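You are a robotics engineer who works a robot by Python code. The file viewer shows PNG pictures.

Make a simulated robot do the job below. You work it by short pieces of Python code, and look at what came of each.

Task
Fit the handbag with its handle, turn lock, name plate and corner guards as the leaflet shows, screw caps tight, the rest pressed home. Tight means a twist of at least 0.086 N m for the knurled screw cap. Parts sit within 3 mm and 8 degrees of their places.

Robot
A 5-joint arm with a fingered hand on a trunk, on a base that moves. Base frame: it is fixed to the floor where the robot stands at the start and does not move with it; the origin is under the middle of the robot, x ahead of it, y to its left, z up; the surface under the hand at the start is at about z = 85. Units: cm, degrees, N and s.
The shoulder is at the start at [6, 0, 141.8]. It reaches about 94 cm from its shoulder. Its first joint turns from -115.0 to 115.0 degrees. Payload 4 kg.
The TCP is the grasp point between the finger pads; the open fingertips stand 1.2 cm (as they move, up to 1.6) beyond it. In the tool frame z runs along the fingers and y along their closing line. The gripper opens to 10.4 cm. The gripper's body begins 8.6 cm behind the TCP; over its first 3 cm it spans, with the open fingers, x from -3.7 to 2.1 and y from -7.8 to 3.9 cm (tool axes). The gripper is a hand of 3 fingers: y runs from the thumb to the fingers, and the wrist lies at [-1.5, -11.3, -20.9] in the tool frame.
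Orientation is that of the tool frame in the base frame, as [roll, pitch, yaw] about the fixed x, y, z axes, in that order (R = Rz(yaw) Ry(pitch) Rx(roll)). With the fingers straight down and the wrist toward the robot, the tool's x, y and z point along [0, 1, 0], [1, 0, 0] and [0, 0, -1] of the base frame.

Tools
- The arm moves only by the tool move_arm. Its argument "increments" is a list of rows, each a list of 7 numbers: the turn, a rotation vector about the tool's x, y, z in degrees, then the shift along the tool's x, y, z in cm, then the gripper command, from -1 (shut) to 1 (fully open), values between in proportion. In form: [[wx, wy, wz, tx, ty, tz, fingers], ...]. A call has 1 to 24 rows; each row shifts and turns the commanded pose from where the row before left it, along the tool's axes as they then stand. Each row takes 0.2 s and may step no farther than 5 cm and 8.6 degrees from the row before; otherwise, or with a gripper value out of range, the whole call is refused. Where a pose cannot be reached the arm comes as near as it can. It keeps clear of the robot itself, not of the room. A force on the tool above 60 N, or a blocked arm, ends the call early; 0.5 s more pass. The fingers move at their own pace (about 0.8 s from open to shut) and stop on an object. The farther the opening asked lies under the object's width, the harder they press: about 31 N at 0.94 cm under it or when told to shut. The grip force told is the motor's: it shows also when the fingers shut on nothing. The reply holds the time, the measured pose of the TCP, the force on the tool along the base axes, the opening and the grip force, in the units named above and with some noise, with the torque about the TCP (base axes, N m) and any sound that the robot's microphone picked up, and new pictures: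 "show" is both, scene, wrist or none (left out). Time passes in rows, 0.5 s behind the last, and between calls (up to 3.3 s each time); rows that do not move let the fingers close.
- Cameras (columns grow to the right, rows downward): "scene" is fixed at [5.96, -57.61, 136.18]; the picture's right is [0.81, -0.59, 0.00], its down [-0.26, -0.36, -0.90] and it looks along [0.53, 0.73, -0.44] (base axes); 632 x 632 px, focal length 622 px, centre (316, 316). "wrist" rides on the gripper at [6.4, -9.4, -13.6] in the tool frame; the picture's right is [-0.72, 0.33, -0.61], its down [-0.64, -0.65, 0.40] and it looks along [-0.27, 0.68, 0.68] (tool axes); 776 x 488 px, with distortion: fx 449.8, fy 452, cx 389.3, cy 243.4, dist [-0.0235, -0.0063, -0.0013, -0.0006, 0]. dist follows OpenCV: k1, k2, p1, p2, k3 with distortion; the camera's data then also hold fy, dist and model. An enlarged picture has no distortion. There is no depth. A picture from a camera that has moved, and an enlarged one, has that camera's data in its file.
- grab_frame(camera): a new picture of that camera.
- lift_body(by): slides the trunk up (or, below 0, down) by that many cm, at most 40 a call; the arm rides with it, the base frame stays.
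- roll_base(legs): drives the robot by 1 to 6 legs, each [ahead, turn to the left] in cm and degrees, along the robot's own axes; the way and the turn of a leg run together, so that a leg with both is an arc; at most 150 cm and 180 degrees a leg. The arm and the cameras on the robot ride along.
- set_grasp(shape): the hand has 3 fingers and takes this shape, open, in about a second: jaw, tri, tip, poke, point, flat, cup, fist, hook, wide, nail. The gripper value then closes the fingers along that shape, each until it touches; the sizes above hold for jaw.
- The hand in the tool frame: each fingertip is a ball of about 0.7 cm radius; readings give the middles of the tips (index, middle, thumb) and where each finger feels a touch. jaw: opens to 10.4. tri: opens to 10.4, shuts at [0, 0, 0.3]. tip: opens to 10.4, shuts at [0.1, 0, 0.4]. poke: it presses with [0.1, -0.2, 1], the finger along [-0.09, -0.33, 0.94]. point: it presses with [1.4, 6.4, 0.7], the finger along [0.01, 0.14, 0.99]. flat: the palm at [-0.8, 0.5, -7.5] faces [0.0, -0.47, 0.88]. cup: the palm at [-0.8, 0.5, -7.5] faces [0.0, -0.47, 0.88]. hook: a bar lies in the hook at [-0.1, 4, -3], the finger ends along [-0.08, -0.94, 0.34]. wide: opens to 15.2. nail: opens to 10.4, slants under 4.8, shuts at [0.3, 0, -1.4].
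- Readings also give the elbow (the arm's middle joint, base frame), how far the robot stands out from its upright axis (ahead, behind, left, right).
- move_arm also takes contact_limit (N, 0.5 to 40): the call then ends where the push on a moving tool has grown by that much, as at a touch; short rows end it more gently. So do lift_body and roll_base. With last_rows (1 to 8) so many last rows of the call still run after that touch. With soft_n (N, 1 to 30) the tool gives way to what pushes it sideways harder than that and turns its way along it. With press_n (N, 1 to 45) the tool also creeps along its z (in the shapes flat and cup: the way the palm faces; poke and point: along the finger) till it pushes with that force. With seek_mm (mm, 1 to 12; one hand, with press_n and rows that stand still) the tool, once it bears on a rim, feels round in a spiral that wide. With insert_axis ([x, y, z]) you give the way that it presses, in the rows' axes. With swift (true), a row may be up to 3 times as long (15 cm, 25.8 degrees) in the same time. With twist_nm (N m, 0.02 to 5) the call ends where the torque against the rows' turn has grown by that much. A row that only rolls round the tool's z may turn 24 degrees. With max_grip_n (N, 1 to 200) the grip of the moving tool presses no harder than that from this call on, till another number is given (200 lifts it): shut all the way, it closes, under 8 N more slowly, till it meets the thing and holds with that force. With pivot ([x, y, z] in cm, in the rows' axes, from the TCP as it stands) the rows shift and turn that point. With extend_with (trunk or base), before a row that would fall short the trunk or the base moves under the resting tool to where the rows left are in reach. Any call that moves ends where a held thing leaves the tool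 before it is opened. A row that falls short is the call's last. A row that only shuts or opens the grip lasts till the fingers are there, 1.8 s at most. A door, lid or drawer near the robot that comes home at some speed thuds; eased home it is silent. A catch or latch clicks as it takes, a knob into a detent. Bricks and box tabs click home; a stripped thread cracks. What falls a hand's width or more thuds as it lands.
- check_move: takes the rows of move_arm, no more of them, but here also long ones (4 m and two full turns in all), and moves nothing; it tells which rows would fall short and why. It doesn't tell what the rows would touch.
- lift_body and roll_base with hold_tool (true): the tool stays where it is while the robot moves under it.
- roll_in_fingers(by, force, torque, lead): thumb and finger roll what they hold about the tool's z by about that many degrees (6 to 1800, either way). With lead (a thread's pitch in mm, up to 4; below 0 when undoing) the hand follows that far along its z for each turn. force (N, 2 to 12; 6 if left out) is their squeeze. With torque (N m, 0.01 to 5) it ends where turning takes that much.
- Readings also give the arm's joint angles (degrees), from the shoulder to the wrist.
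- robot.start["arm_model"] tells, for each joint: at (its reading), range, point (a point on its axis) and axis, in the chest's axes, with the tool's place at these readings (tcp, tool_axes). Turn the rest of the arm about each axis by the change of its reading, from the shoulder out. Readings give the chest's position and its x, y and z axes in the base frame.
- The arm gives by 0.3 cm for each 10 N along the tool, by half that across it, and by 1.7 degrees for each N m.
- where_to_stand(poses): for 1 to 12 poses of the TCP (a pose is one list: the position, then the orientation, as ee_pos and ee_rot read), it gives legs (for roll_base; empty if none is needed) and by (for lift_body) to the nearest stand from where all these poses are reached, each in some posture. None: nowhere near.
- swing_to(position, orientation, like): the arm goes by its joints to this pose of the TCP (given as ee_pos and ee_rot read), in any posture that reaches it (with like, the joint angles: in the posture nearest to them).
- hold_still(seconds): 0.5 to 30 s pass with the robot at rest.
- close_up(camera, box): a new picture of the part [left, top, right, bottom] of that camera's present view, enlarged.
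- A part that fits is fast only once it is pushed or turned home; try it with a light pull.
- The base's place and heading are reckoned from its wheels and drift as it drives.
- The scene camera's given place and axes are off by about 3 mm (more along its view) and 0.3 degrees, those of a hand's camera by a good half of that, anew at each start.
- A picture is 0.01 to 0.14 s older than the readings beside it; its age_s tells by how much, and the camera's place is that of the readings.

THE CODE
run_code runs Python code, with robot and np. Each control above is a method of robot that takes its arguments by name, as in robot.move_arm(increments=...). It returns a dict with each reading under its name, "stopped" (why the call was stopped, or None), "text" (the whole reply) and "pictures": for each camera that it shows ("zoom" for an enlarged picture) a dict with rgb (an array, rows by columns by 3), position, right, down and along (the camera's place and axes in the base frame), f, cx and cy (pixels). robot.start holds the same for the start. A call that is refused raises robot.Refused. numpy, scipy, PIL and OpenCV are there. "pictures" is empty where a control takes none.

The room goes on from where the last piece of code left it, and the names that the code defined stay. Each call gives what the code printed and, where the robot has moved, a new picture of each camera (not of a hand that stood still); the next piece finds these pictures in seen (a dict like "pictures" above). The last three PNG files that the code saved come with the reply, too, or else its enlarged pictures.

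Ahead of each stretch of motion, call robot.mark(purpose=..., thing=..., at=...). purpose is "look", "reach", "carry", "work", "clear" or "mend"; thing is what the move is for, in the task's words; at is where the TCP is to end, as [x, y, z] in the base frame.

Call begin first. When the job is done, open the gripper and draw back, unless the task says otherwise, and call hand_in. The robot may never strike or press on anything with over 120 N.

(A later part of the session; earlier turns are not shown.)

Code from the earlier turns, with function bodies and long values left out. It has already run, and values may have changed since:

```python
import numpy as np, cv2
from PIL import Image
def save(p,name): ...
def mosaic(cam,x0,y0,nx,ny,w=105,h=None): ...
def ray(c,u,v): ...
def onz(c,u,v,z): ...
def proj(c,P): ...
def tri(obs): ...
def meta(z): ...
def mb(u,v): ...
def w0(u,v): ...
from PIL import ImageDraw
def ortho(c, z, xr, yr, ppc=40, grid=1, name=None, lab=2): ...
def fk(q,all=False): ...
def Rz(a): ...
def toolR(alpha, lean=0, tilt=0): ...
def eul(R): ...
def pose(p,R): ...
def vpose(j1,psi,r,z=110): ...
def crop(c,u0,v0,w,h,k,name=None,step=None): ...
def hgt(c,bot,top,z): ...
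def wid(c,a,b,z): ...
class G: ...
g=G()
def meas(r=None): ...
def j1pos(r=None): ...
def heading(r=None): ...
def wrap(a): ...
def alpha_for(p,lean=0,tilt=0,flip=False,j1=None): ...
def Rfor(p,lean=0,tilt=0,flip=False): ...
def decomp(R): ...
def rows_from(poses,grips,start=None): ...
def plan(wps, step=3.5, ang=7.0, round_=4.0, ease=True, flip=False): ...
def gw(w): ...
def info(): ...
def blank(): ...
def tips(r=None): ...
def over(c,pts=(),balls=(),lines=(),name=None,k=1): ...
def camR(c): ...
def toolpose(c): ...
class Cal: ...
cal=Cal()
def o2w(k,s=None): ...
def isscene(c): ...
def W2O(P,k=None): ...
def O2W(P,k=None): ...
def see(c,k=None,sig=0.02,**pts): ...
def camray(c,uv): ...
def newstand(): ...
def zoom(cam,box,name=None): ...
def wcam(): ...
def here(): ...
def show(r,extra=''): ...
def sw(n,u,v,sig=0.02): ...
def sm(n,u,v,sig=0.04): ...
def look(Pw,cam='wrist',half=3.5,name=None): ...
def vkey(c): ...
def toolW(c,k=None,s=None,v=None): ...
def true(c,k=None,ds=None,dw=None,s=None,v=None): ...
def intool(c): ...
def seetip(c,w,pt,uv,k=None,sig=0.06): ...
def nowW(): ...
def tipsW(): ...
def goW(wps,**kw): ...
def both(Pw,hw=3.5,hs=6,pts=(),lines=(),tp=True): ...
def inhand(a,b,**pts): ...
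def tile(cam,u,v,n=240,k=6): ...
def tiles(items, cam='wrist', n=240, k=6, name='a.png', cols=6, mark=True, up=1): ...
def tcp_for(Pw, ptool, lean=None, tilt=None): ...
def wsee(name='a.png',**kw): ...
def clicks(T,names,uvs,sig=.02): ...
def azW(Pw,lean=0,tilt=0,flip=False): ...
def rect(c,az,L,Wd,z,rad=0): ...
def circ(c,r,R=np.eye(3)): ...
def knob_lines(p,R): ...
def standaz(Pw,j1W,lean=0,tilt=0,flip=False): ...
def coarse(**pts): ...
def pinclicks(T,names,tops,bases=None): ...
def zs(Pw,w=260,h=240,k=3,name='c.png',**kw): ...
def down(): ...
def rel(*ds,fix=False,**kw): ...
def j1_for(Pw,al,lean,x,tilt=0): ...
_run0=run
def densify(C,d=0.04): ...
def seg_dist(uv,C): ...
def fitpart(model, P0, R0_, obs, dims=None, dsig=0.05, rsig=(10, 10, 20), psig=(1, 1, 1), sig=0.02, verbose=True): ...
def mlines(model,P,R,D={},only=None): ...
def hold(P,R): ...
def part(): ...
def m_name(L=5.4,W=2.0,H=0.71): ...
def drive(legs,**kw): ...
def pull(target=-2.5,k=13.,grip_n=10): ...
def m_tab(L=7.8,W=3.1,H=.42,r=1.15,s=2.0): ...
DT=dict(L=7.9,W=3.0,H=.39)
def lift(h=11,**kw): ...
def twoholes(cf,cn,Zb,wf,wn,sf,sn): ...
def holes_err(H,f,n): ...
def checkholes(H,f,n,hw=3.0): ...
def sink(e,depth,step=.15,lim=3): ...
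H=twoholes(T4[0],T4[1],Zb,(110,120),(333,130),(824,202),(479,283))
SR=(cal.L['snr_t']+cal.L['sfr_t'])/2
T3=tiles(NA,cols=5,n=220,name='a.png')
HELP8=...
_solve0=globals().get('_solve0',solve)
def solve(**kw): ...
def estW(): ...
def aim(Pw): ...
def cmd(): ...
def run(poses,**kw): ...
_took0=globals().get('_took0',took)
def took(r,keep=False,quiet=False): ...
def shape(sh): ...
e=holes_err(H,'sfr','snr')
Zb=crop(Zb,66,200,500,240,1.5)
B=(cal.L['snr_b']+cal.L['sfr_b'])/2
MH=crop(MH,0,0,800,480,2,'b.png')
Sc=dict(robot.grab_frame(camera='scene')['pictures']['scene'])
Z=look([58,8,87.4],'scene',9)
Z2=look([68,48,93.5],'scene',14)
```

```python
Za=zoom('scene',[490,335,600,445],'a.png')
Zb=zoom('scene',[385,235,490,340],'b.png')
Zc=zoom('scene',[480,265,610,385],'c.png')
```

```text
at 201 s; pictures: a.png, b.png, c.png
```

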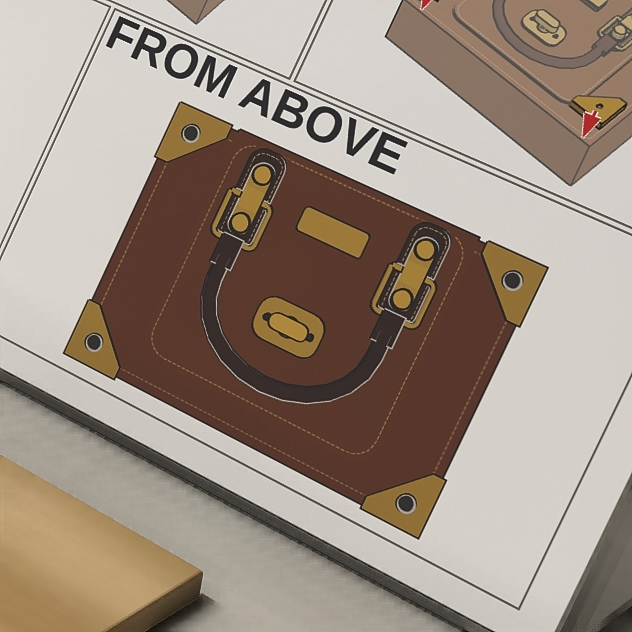

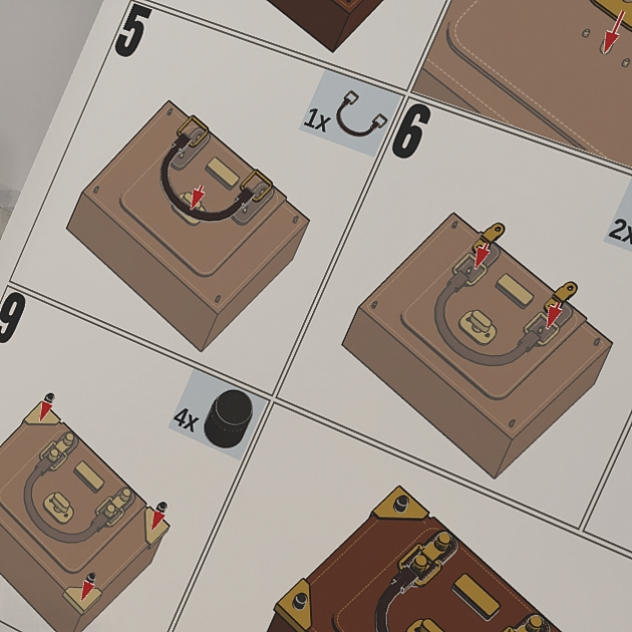

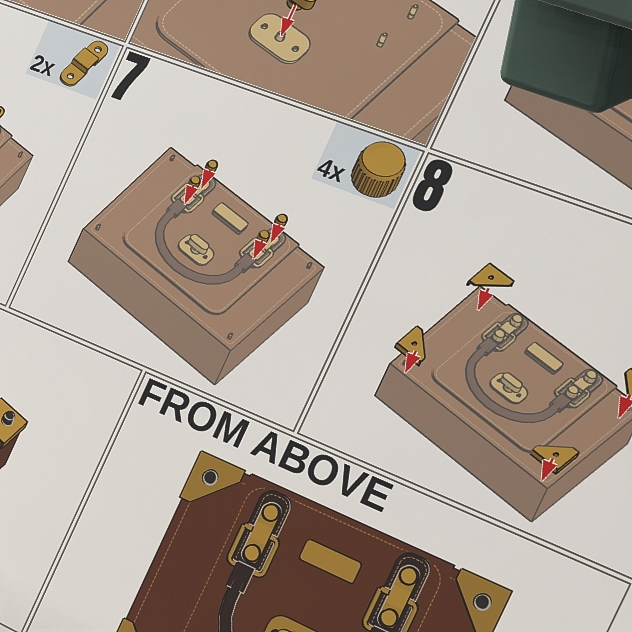

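```python
BC=np.mean([cal.L[n+'_b'] for n in ('cfl','cfr','cnr','cnl')],0); print(BC)
d=(cal.L['cfl_b']+cal.L['cfr_b']-cal.L['cnl_b']-cal.L['cnr_b']); e=(cal.L['cfl_b']-cal.L['cfr_b']+cal.L['cnl_b']-cal.L['cnr_b']); print(np.degrees(np.arctan2(d[1],d[0])),np.degrees(np.arctan2(e[1],e[0]))-90, np.linalg.norm(d)/2,np.linalg.norm(e)/2)
BY=3.55
def W2B(P): return Rz(-BY)@(np.array(P,float)-BC*[1,1,0])
def B2W(P): return Rz(BY)@np.array(P,float)+BC*[1,1,0]
for n in ('cfl','cfr','cnr','cnl','snl','sfl','snr','sfr','post','np'): print(n,W2B(cal.L[n+'_b']))
src=np.float32([[190.3,133],[512.3,280],[405.7,503],[94,342]])
ppc=40; X0,Y0=12,16
def b2px(P): return [(Y0-P[1])*ppc,(X0-P[0])*ppc]
dst=np.float32([b2px(W2B(cal.L[n+'_b'])) for n in ('cfl','cfr','cnr','cnl')])
Hm=cv2.getPerspectiveTransform(src,dst); im=cv2.warpPerspective(np.asarray(Za['rgb']).astype(np.uint8),Hm,(32*ppc,24*ppc),flags=cv2.INTER_CUBIC)
I=Image.fromarray(np.clip(im*1.6,0,255).astype(np.uint8)); dr=ImageDraw.Draw(I,'RGBA')
for x in range(-12,13):
    v=(X0-x)*ppc; dr.line([(0,v),(1280,v)],fill=(0,255,255,50)); dr.text((2,v),str(x),fill=(0,0,255))
for y in range(-16,17):
    u=(Y0-y)*ppc; dr.line([(u,0),(u,960)],fill=(0,255,255,50)); dr.text((u+2,2),str(y),fill=(0,0,255))
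for n in ('snl','sfl','snr','sfr','post','np'):
    u,v=b2px(W2B(cal.L[n+'_b'])); dr.line([(u-6,v),(u+6,v)],fill=(255,0,0)); dr.line([(u,v-6),(u,v+6)],fill=(255,0,0))
I.save('a.png')
```

```text
[68.194 48.45  93.206]
3.760588357763593 3.5073913750493517 17.763680879256427 26.775794577088863
cfl [ 8.903 13.427 93.214]
cfr [  8.861 -13.361  93.212]
cnr [ -8.88  -13.414  93.2  ]
cnl [-8.883 13.349 93.198]
snl [ 4.292  6.811 93.512]
sfl [ 8.285  6.813 93.518]
snr [ 4.295 -6.778 93.518]
sfr [ 8.296 -6.757 93.515]
post [-1.2   -0.007 93.515]
np [ 6.578  0.004 93.525]
at 201 s; pictures: a.png
```

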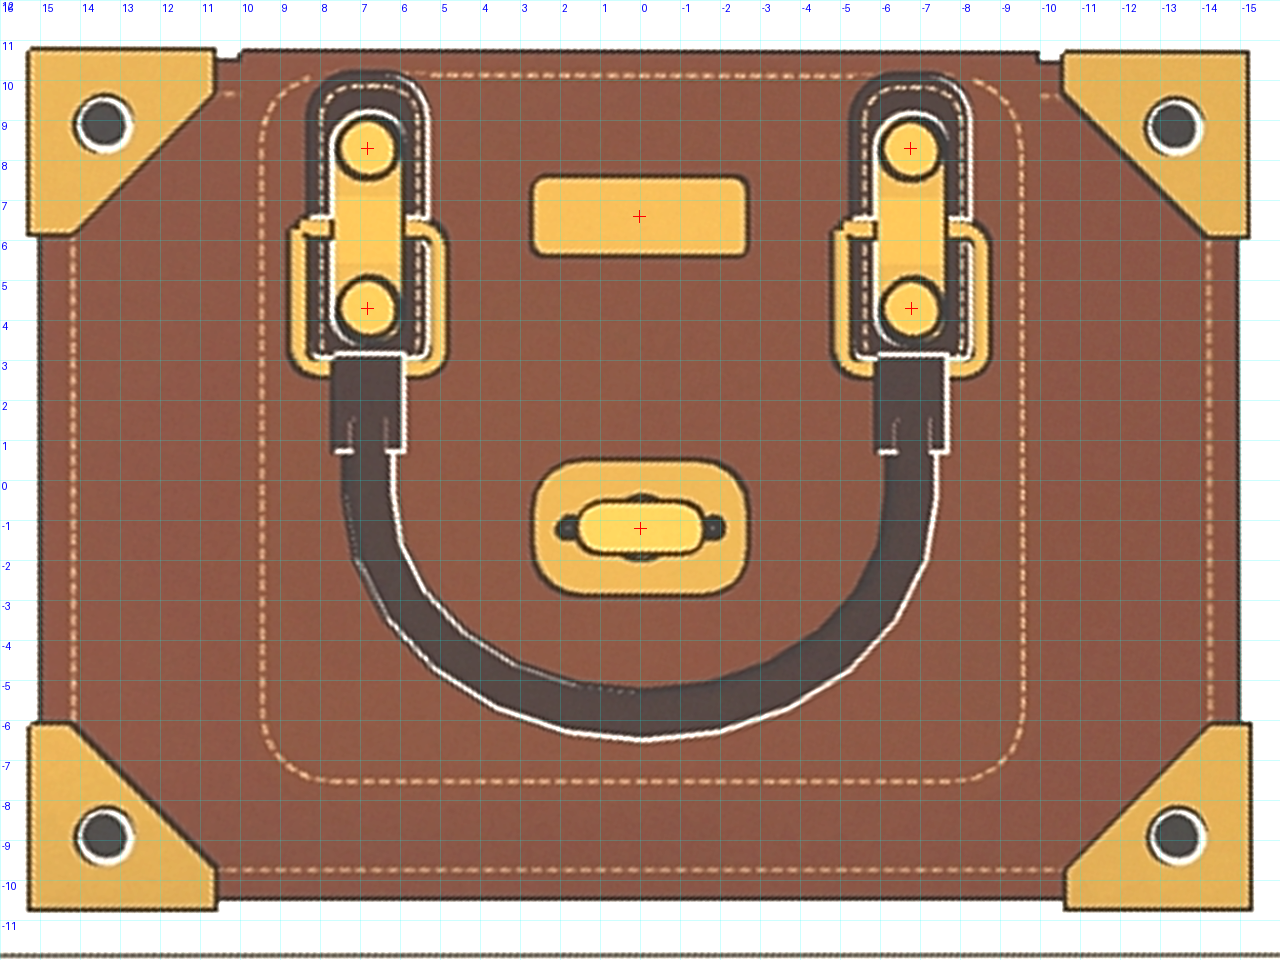

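```python
def m_handle(A=6.0,B=6.8,xn=8.7,xf=12.15,hw=1.72):
    t=np.linspace(-np.pi/2,np.pi/2,60); tube=np.stack([A-A*np.cos(t),B*np.sin(t),0*t],1); tube=np.vstack([[6.6,-B,0],tube,[6.6,B,0]])
    return dict(tube=tube,rl=rect([(xn+xf)/2,B],0,xf-xn,2*hw,0,.45),rr=rect([(xn+xf)/2,-B],0,xf-xn,2*hw,0,.45))
MH2,_=mosaic('scene',280,315,2,1,w=70,h=70); MH2['k']=cal.k
print(MH2['rgb'].shape)
HP=np.array([51.8,7.9,87.35]); HR=Rz(0.6)
over(true(MH2),lines=mlines(m_handle,HP,HR),name='a.png')
```

```text
(632, 1264, 3)
at 201 s; pictures: a.png
```

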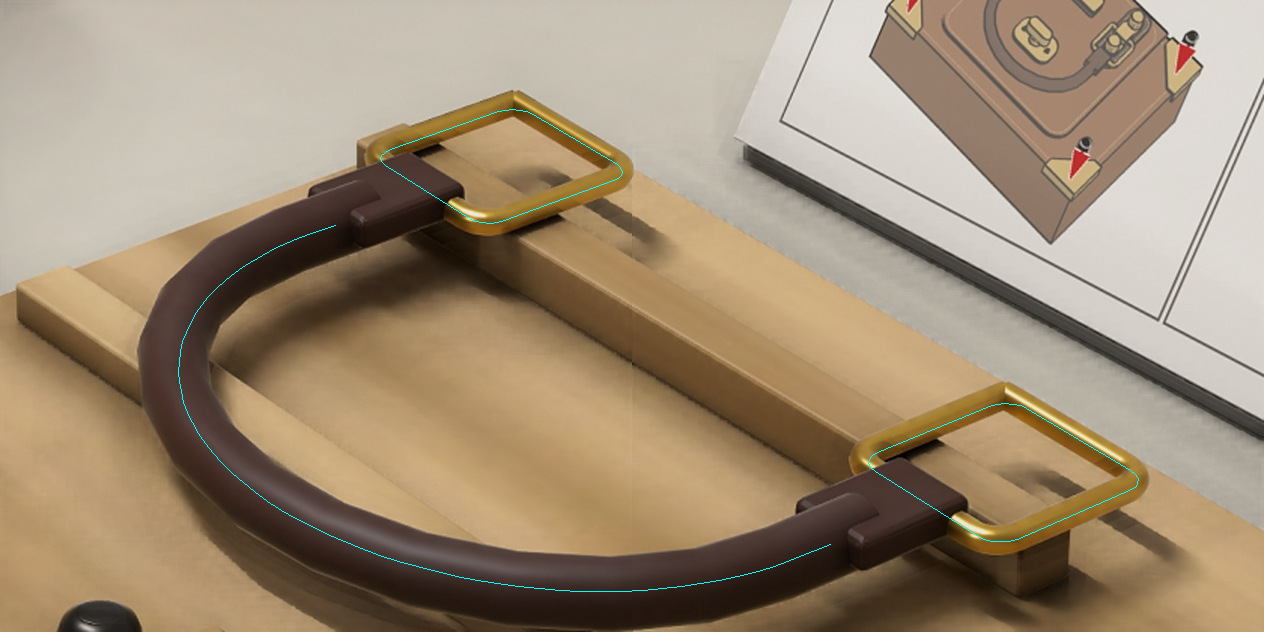

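```python
print(j1_for([51.8,8.15,87.4],0.6,0,0.7,tilt=-6), O2W(j1pos()))
robot.mark(purpose='reach',thing='handle',at=[51.8,8.1,87.7])
r=drive([(-30.0,0)])
save(g.cam,'a.png')
over(true(g.cam),pts=[cal.L[n] for n in ('p1','lp_c','p_knob','rail_t3','rail_b','board_fl','pm','gcap2','p3')],lines=mlines(m_handle,HP,HR),name='a.png',k=1.6)
```

```text
(6.1, np.float64(37.6), np.float64(107.0)) [  0.03   35.696 119.84 ]
t 203.6 odo [51.63  7.3  98.99] W [51.38  8.77 98.99] azW 2.2 lean -0.0 tilt 0.0 F [-0.1, -0.7, 0.0] M [0.06, -0.03, 0.02] w 3.10 gf 0.0  
   J1 W [  0.256   5.385 119.862] base W [ 0.356 -0.614] heading W 90.96
at 204 s; pictures: scene, wrist, a.png
```

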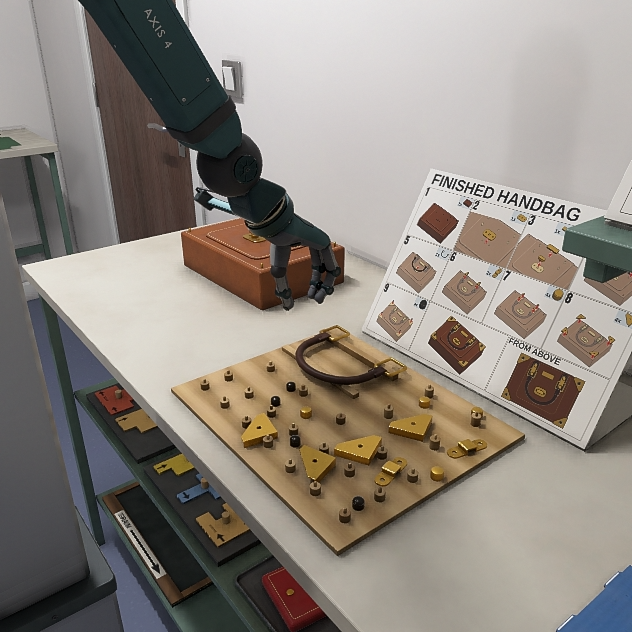

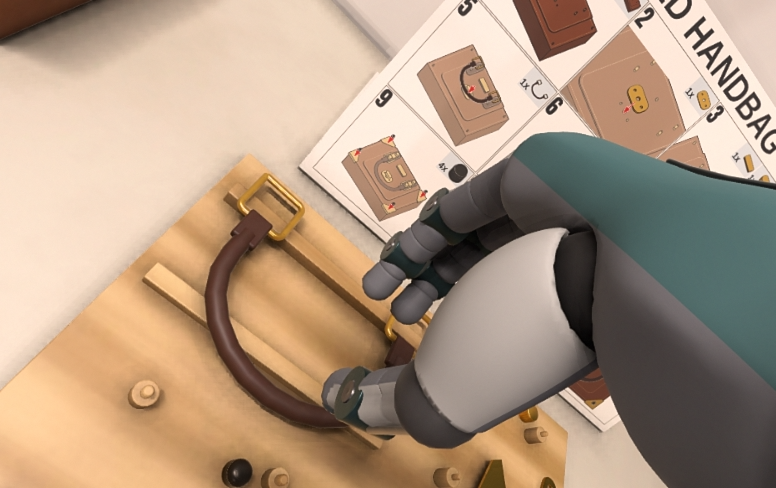

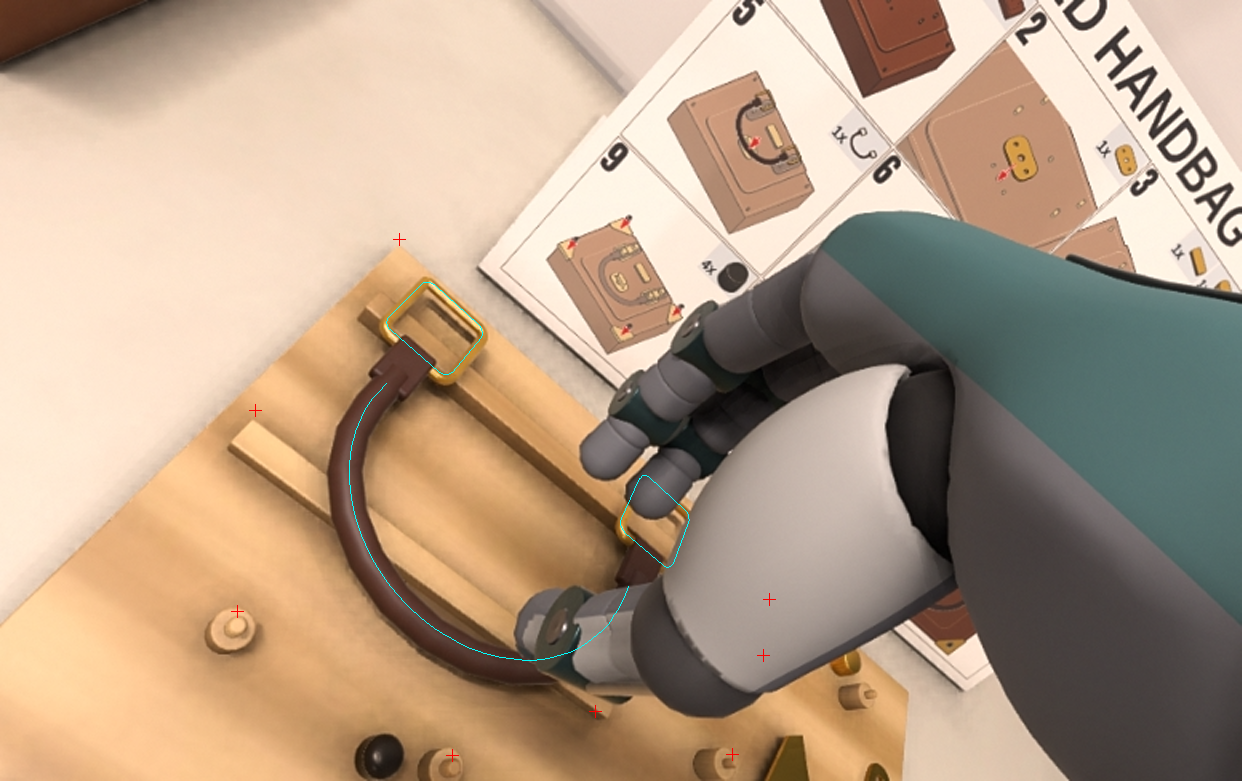

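```python
coarse(lp_c=(236.5/1.6,625/1.6),rail_t3=(252/1.6,420/1.6),p1=(453/1.6,770/1.6),p_knob=(729/1.6,762/1.6),board_fl=(399/1.6,247/1.6))
N_=['lp_c','p1','p_knob','rail_t3','board_fl','leaf','p_far']
T=tiles(N_,n=280,k=6,cols=4)
```

```text
rms cm 0.108 worst [(('p_knob', 11, 'W'), [0.18, 0.09]), (('p1', 11, 'W'), [-0.04, -0.09]), (('board_fl', 11, 'W'), [-0.06, -0.03])]
stand 11 [ 0.338 -0.095  1.943] view [ 0.003  0.003  0.04  -0.008 -0.002 -0.001]
at 204 s; pictures: a.png
```

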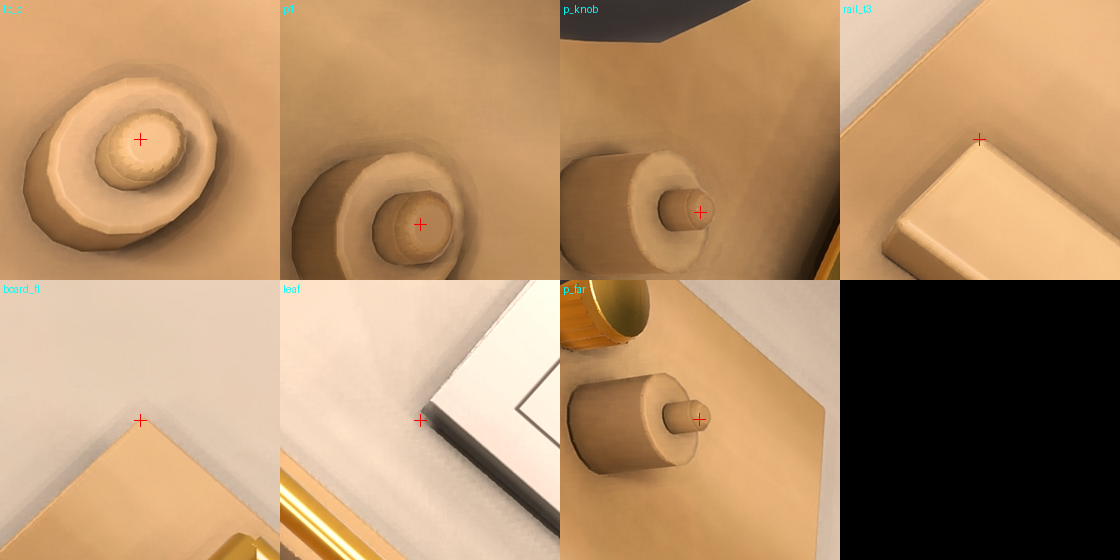

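```python
clicks(T,N_,[(154,144),(434,226),(703,211),(981,141),(141,418),None,(703,416)],sig=.025)
solve(only=cal.k); print(nowW()[0], O2W(j1pos()))
Za=look([61,14,87.4],'wrist',3.8); Zb=look([52.6,9,87.3],'wrist',4.5)
L=mlines(m_handle,HP,HR)
over(true(Za),lines=L,name='a.png'); over(true(Zb),lines=L,name='b.png')
```

```text
rms cm 0.035 worst [(('lp_c', 11, 'W'), [-0.05, -0.0]), (('p1', 11, 'W'), [-0.04, -0.0]), (('p_knob', 11, 'W'), [0.04, -0.01])]
stand 11 [0.295 0.128 1.764] view [ 0.002  0.005 -0.048 -0.073 -0.011 -0.003]
[51.675  9.012 98.938] [  0.535   5.877 119.862]
at 204 s; pictures: a.png, b.png
```

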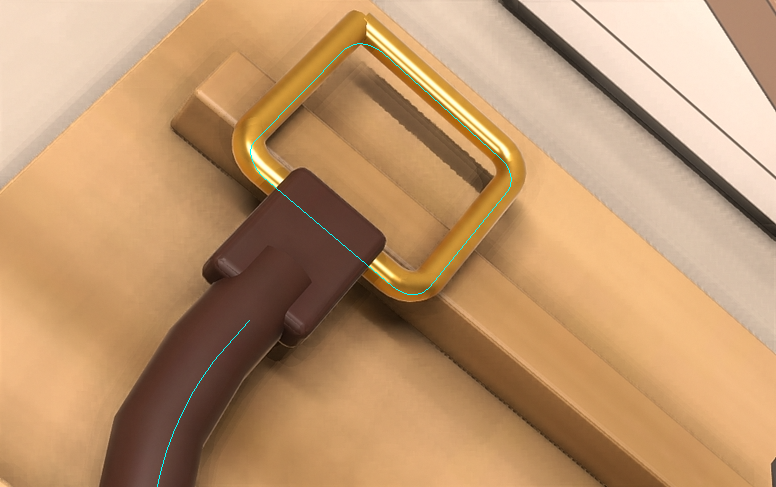

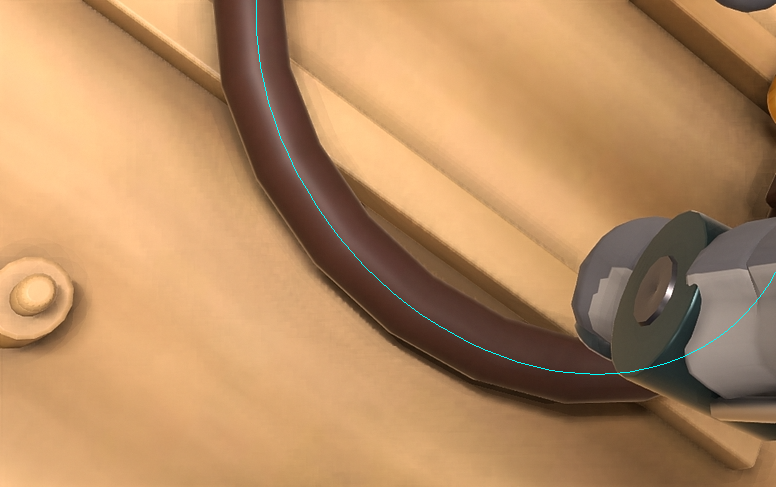

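```python
a,b,s=true(Za),true(Zb),true(MH2)
obs=[(a,'rl',[(400,55),(440,92),(485,135),(290,90),(320,60),(265,117),(490,215),(455,257),(268,178),(385,278)]),
 (a,'tube',[(215,345),(165,420),(150,470)]),(b,'tube',[(252,20),(258,80),(292,165),(342,235),(410,300),(480,342),(555,364)]),
 (s,'rl',[(545,118),(590,146),(430,128),(480,110),(540,207),(590,189)]),(s,'rr',[(1040,413),(1100,449),(900,431),(960,408),(1050,525),(1100,505)]),
 (s,'tube',[(290,232),(195,300),(175,365),(220,462),(330,541),(480,585),(600,596),(720,582),(800,551)])]
HP,HR,HD=fitpart(m_handle,HP,HR,obs,dims=dict(A=6.0,xn=8.7,xf=12.15,hw=1.72),dsig=.1,rsig=(.5,1,5))
L=mlines(m_handle,HP,HR,HD)
over(a,lines=L,name='a.png'); over(s,lines=L,name='b.png')
print('rail near top edge',onz(b,335,160,86.66),onz(b,540,312,86.66),'far',onz(b,345,105,86.66),onz(b,560,266,86.66))
print('tube width',np.linalg.norm(onz(b,318,262,87.35)-onz(b,366,209,87.35)))
ortho(b,86.66,(49.5,56),(4,12),90,name='c.png',lab=1)
```

```text
fit P [51.913  8.06  87.25 ] rpy [ 0.126 -0.787  0.228] {'A': np.float64(5.61), 'xn': np.float64(8.57), 'xf': np.float64(12.09), 'hw': np.float64(1.82)} rms 0.035 max 0.103 sd [0.016 0.022 0.029 0.075 0.18  0.132]
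rail near top edge [53.432 10.656 86.66 ] [53.519  5.465 86.66 ] far [54.427 11.136 86.66 ] [54.547  5.564 86.66 ]
tube width 1.3069510456111373
at 204 s; pictures: a.png, b.png, c.png
```

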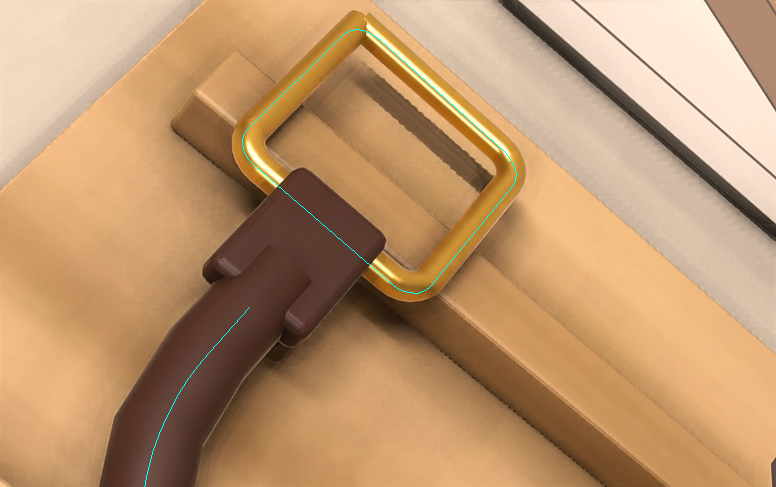

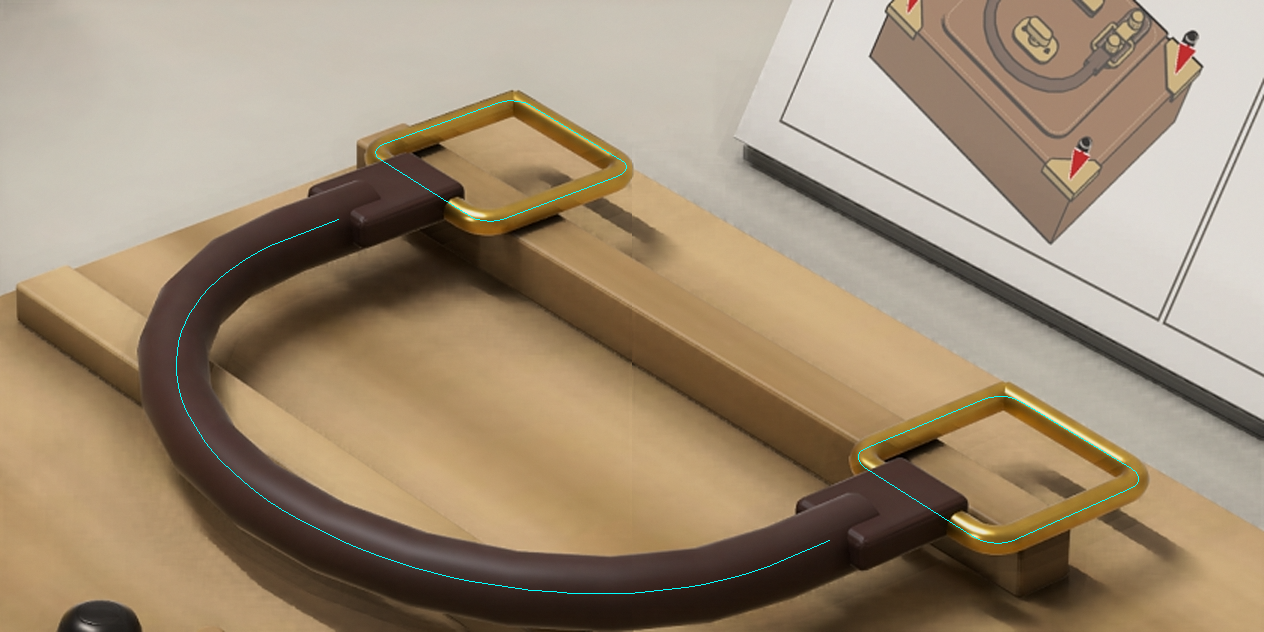

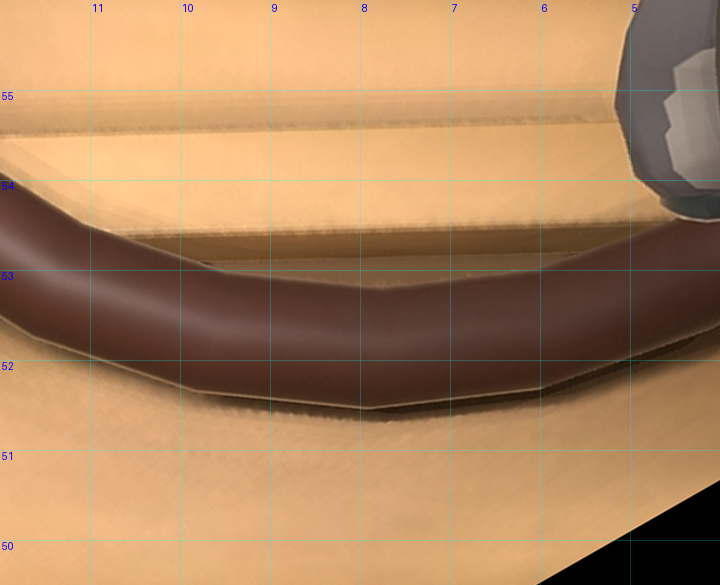

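```python
g.lean=0; g.tilt=-3; g.flip=False
robot.mark(purpose='reach',thing='handle',at=[51.9,8.3,87.6])
r=goW([[51.8,8.33,92],[51.8,8.33,88.15]],grip=gw(2.3),step=3.0,round_=3)
print(tipsW(), g.st['fingertips'])
a,b=both([52.5,8.1,87.3],3.2,5,lines=mlines(m_handle,HP,HR,HD))
```

```text
t 205.3 odo [51.71  6.6  87.99] W [51.77  8.31 87.99] azW 1.2 lean -0.3 tilt -2.9 F [-0.5, 0.6, 0.9] M [-0.02, 0.02, -0.04] w 2.53 gf 0.1  
[[53.618  8.95  87.802]
 [53.603  7.24  87.817]
 [49.95   8.284 87.745]] [[0.59, 1.82, 0.4], [-1.12, 1.77, 0.39], [0.0, -1.86, 0.27]]
at 205 s; pictures: scene, wrist, a.png, b.png
```

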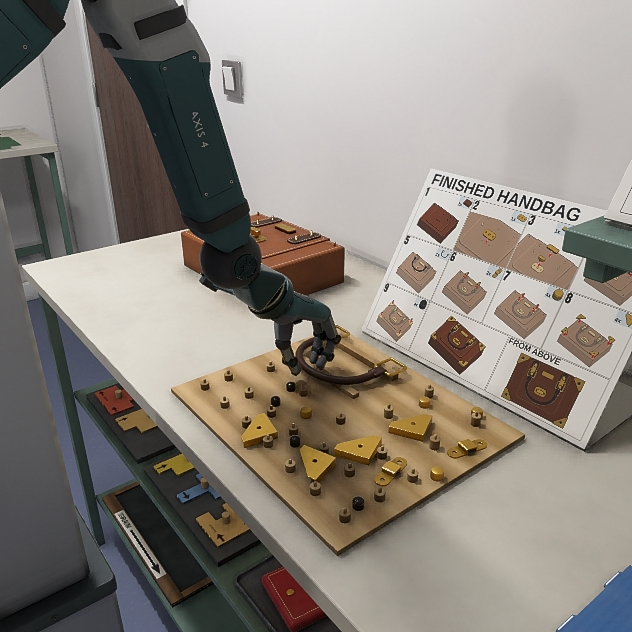

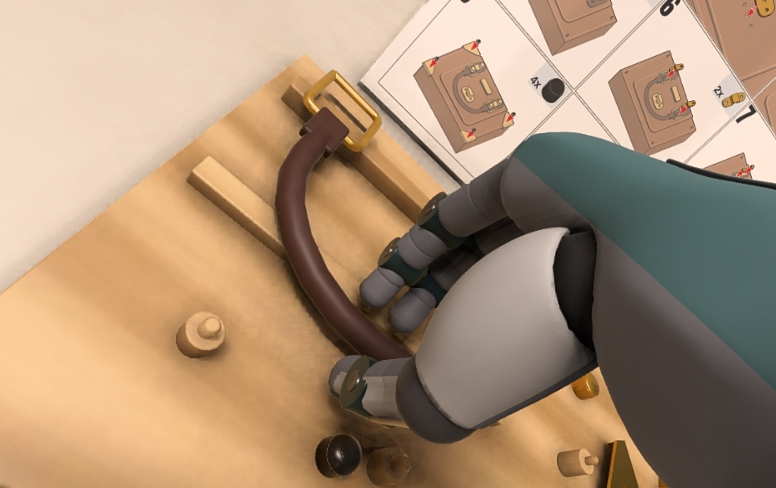

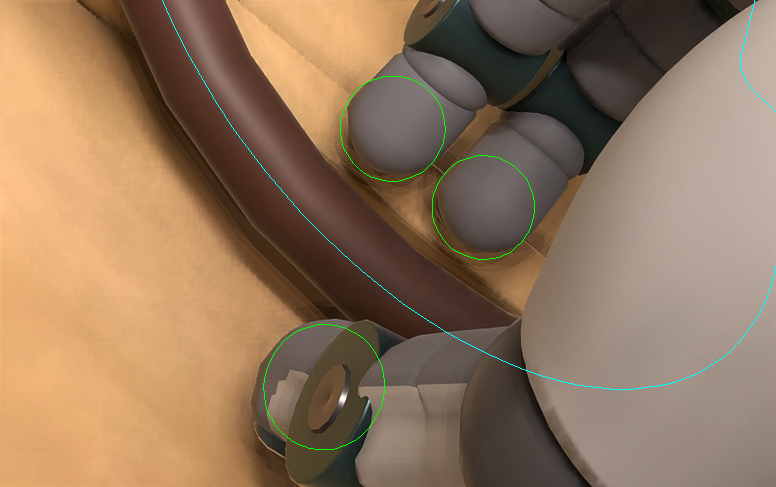

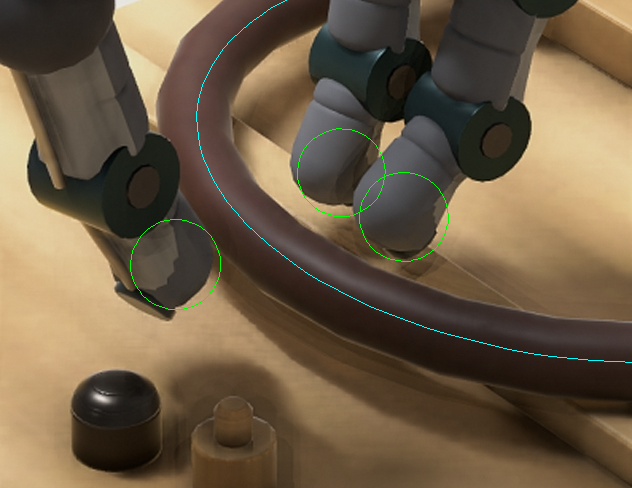

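```python
r=rel([0.08,0,-0.12],[0.04,0,-0.16],[0,0,-0.14],[0,0,0],grip=[gw(1.6)]*3+[-1],max_grip_n=14)
print(tipsW(), g.st['fingertips']); print([l for l in r['text'].split('\n') if 'touch' in l or 'feel' in l])
a,b=both([52.5,8.1,87.3],3.2,5,lines=mlines(m_handle,HP,HR,HD))
```

```text
t 206.7 odo [51.85  6.76 87.95] W [51.91  8.47 87.95] azW 1.2 lean -0.1 tilt -3.0 F [-0.8, 1.3, 1.6] M [0.0, -0.04, -0.03] w 1.55 gf 14.1  
    touch: [[0.57, 0.69, 0.48], [-1.19, 0.78, 0.55], [0.02, -0.58, 0.4]]
[[52.981  8.977 87.724]
 [53.134  7.37  87.783]
 [50.897  8.472 87.766]] [[0.48, 1.07, 0.28], [-1.13, 1.19, 0.23], [0.02, -1.02, 0.13]]
['touch: [[0.57, 0.69, 0.48], [-1.19, 0.78, 0.55], [0.02, -0.58, 0.4]]']
at 207 s; pictures: scene, wrist, a.png, b.png
```

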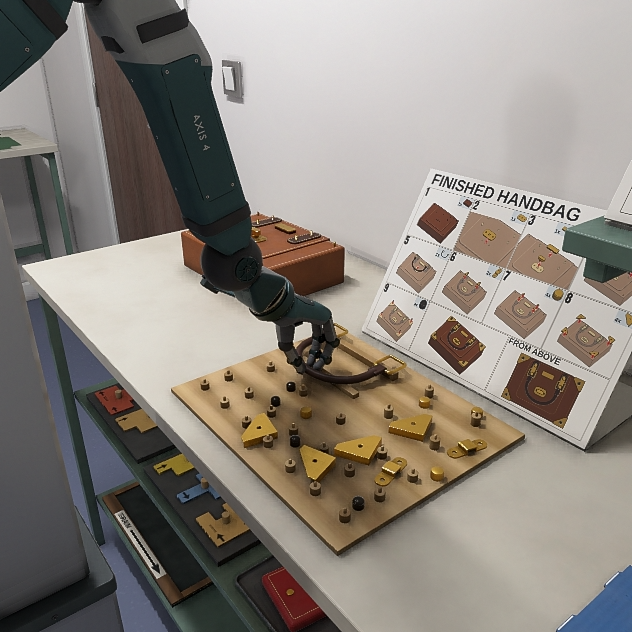

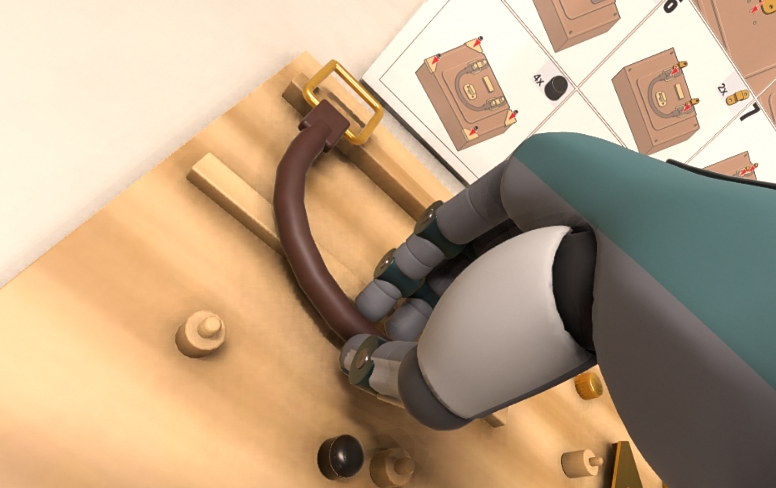

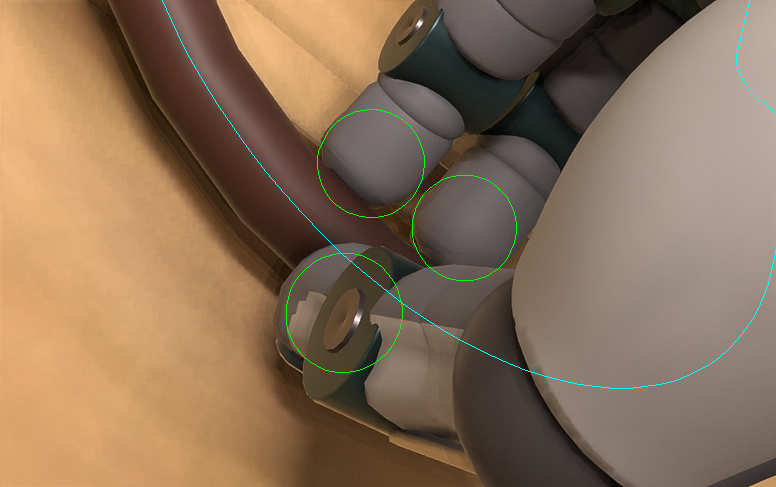

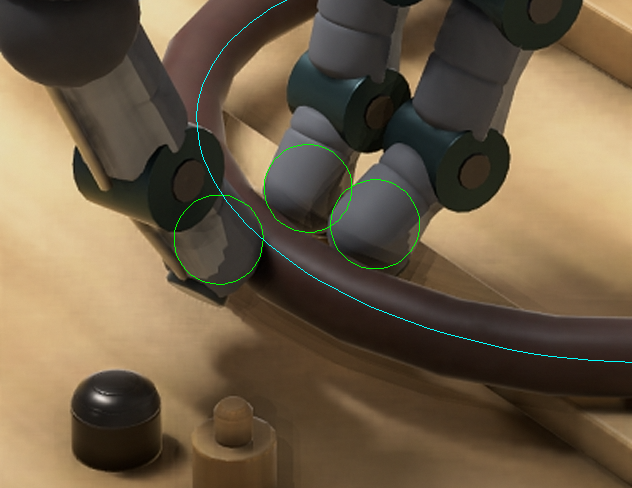

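```python
print('cmd W',O2W(g.cmd[0]) if g.cmd is not None else None)
robot.mark(purpose='mend',thing='handle',at=[51.8,8.3,87.6])
r=rel([-0.1,0,0],[-0.05,0,-0.06],[0,0,-0.06],[0,0,0],[0,0,0],grip=gw(1.6))
print(tipsW(), g.st['fingertips'], O2W(g.cmd[0]) if g.cmd is not None else None)
a,b=both([52.5,8.1,87.3],3.2,5,lines=mlines(m_handle,HP,HR,HD))
```

```text
cmd W [51.918  8.325 87.778]
t 208.2 odo [51.44  6.65 87.61] W [51.5   8.35 87.61] azW 1.3 lean -0.2 tilt -2.9 F [0.2, 0.0, 1.6] M [-0.05, -0.03, 0.03] w 1.76 gf 0.1  
    mean force: [0.23, -0.33, 1.29]
    touch: [[0.72, 0.77, 0.49], [-1.36, 0.61, 0.5], [-0.03, -0.66, 0.4]]
[[52.772  8.943 87.356]
 [52.725  7.242 87.449]
 [50.396  8.411 87.448]] [[0.57, 1.27, 0.32], [-1.13, 1.19, 0.23], [0.09, -1.11, 0.11]] None
at 208 s; pictures: scene, wrist, a.png, b.png
```

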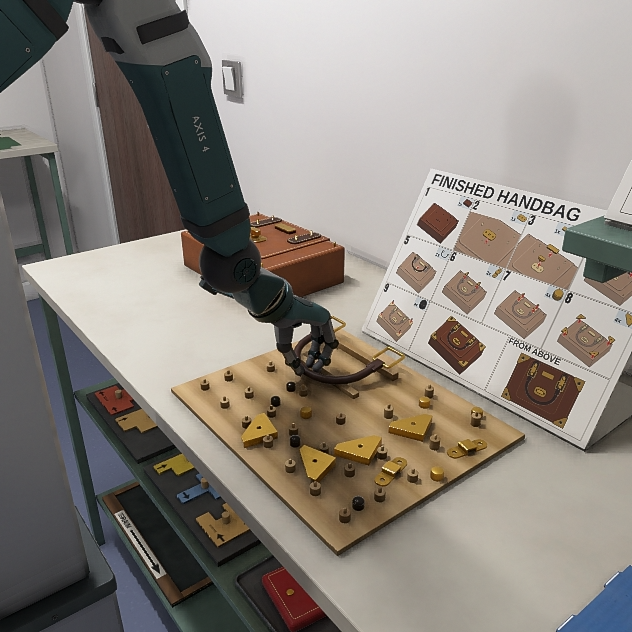

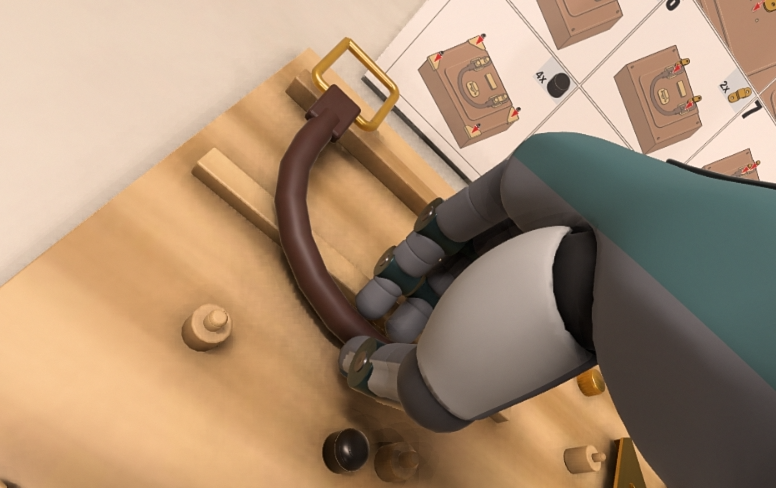

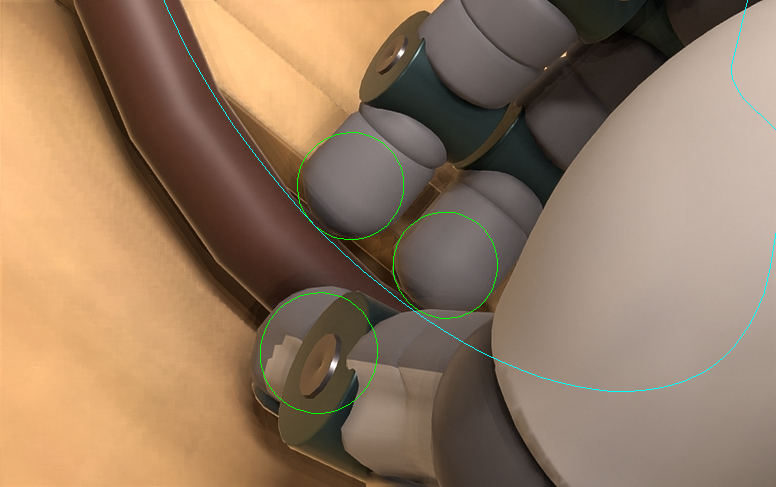

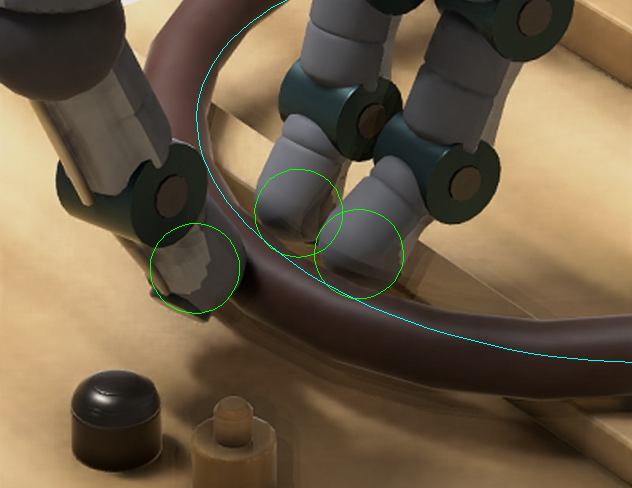

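```python
r=rel([0,0,0],[0,0,0],[0,0,0],grip=gw(2.15))
print(tipsW(), g.st['fingertips'], O2W(g.cmd[0]) if g.cmd is not None else None)
a,b=both([52.5,8.1,87.3],3.2,5,lines=mlines(m_handle,HP,HR,HD))
```

```text
t 209.2 odo [51.45  6.66 87.58] W [51.51  8.36 87.58] azW 1.3 lean -0.2 tilt -2.9 F [-1.2, -0.1, 0.4] M [-0.03, -0.03, 0.01] w 2.16 gf 0.1  
    mean force: [0.1, -0.24, 0.52]
[[53.042  8.982 87.37 ]
 [53.026  7.291 87.434]
 [50.176  8.429 87.439]] [[0.6, 1.54, 0.31], [-1.09, 1.49, 0.25], [0.11, -1.33, 0.1]] [51.5    8.346 87.614]
at 209 s; pictures: scene, wrist, a.png, b.png
```

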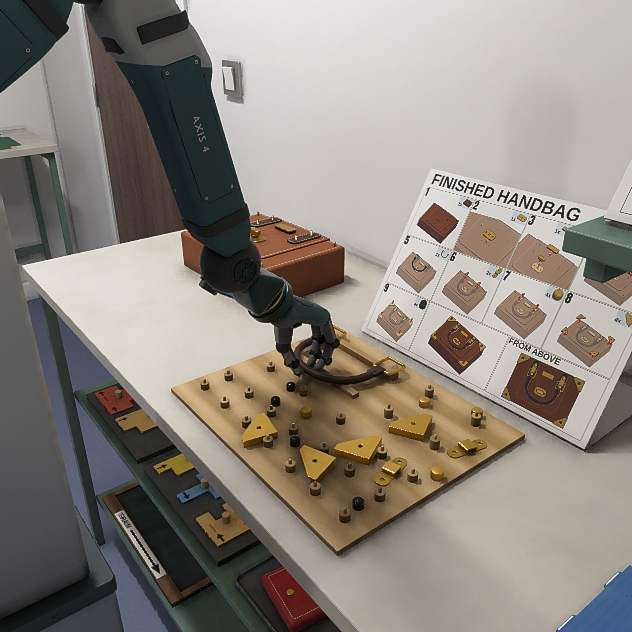

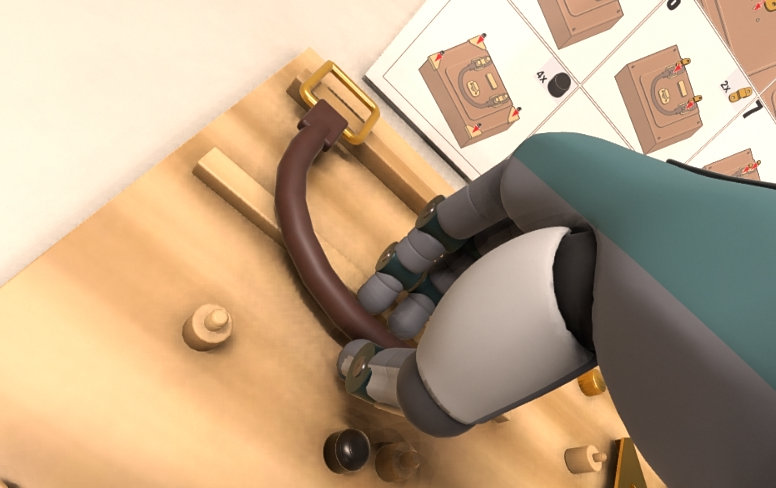

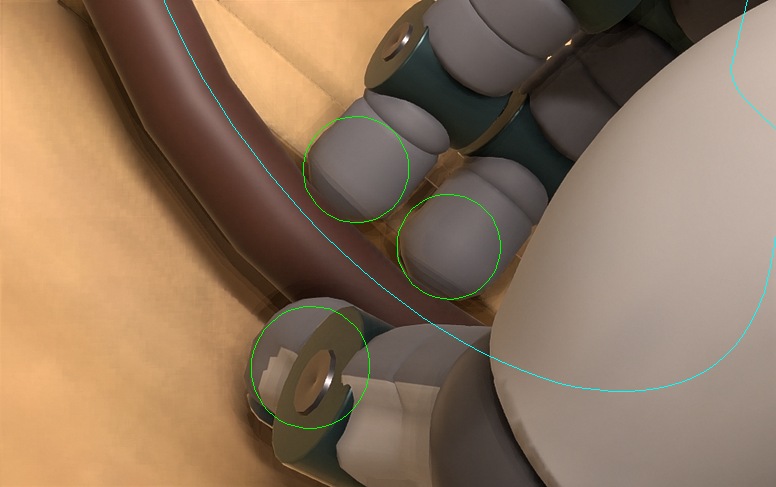

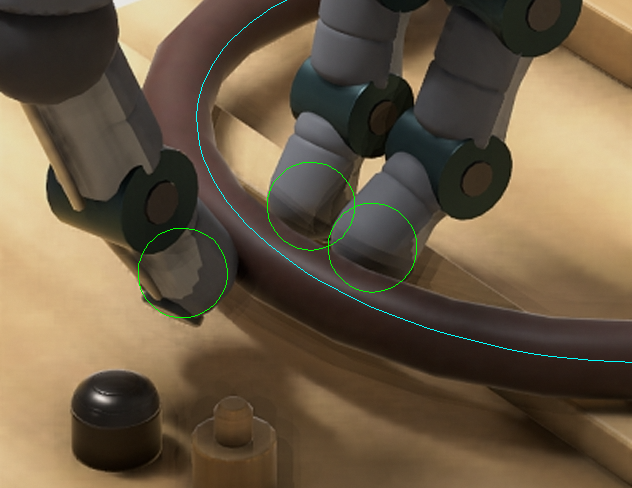

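```python
robot.mark(purpose='reach',thing='handle',at=[51.55,8.3,87.4])
r=rel([0.03,0,-0.12],[0,0,-0.12],[0,0,0],[0,0,0],[0,0,0],grip=[gw(2.15)]*4+[-1],max_grip_n=14)
print(tipsW(), g.st['fingertips'], O2W(g.cmd[0]) if g.cmd is not None else None)
a,b=both([52.5,8.1,87.3],3.2,5,lines=mlines(m_handle,HP-[.3,0,0],HR,HD))
```

```text
t 210.7 odo [51.56  6.69 87.4 ] W [51.61  8.4  87.4 ] azW 1.4 lean -0.2 tilt -2.9 F [-1.4, -0.9, 2.0] M [0.01, -0.01, 0.02] w 1.33 gf 12.6  
    mean force: [-0.58, -0.32, 1.73]
    touch: [[0.37, 1.66, 0.89], [-1.2, 1.31, 0.59], [-0.04, -0.63, 0.28]]
[[53.152  9.032 87.168]
 [53.028  7.278 87.085]
 [50.322  8.365 86.996]] [[0.6, 1.54, 0.31], [-1.15, 1.37, 0.39], [0.0, -1.31, 0.34]] [51.53   8.346 87.374]
at 211 s; pictures: scene, wrist, a.png, b.png
```

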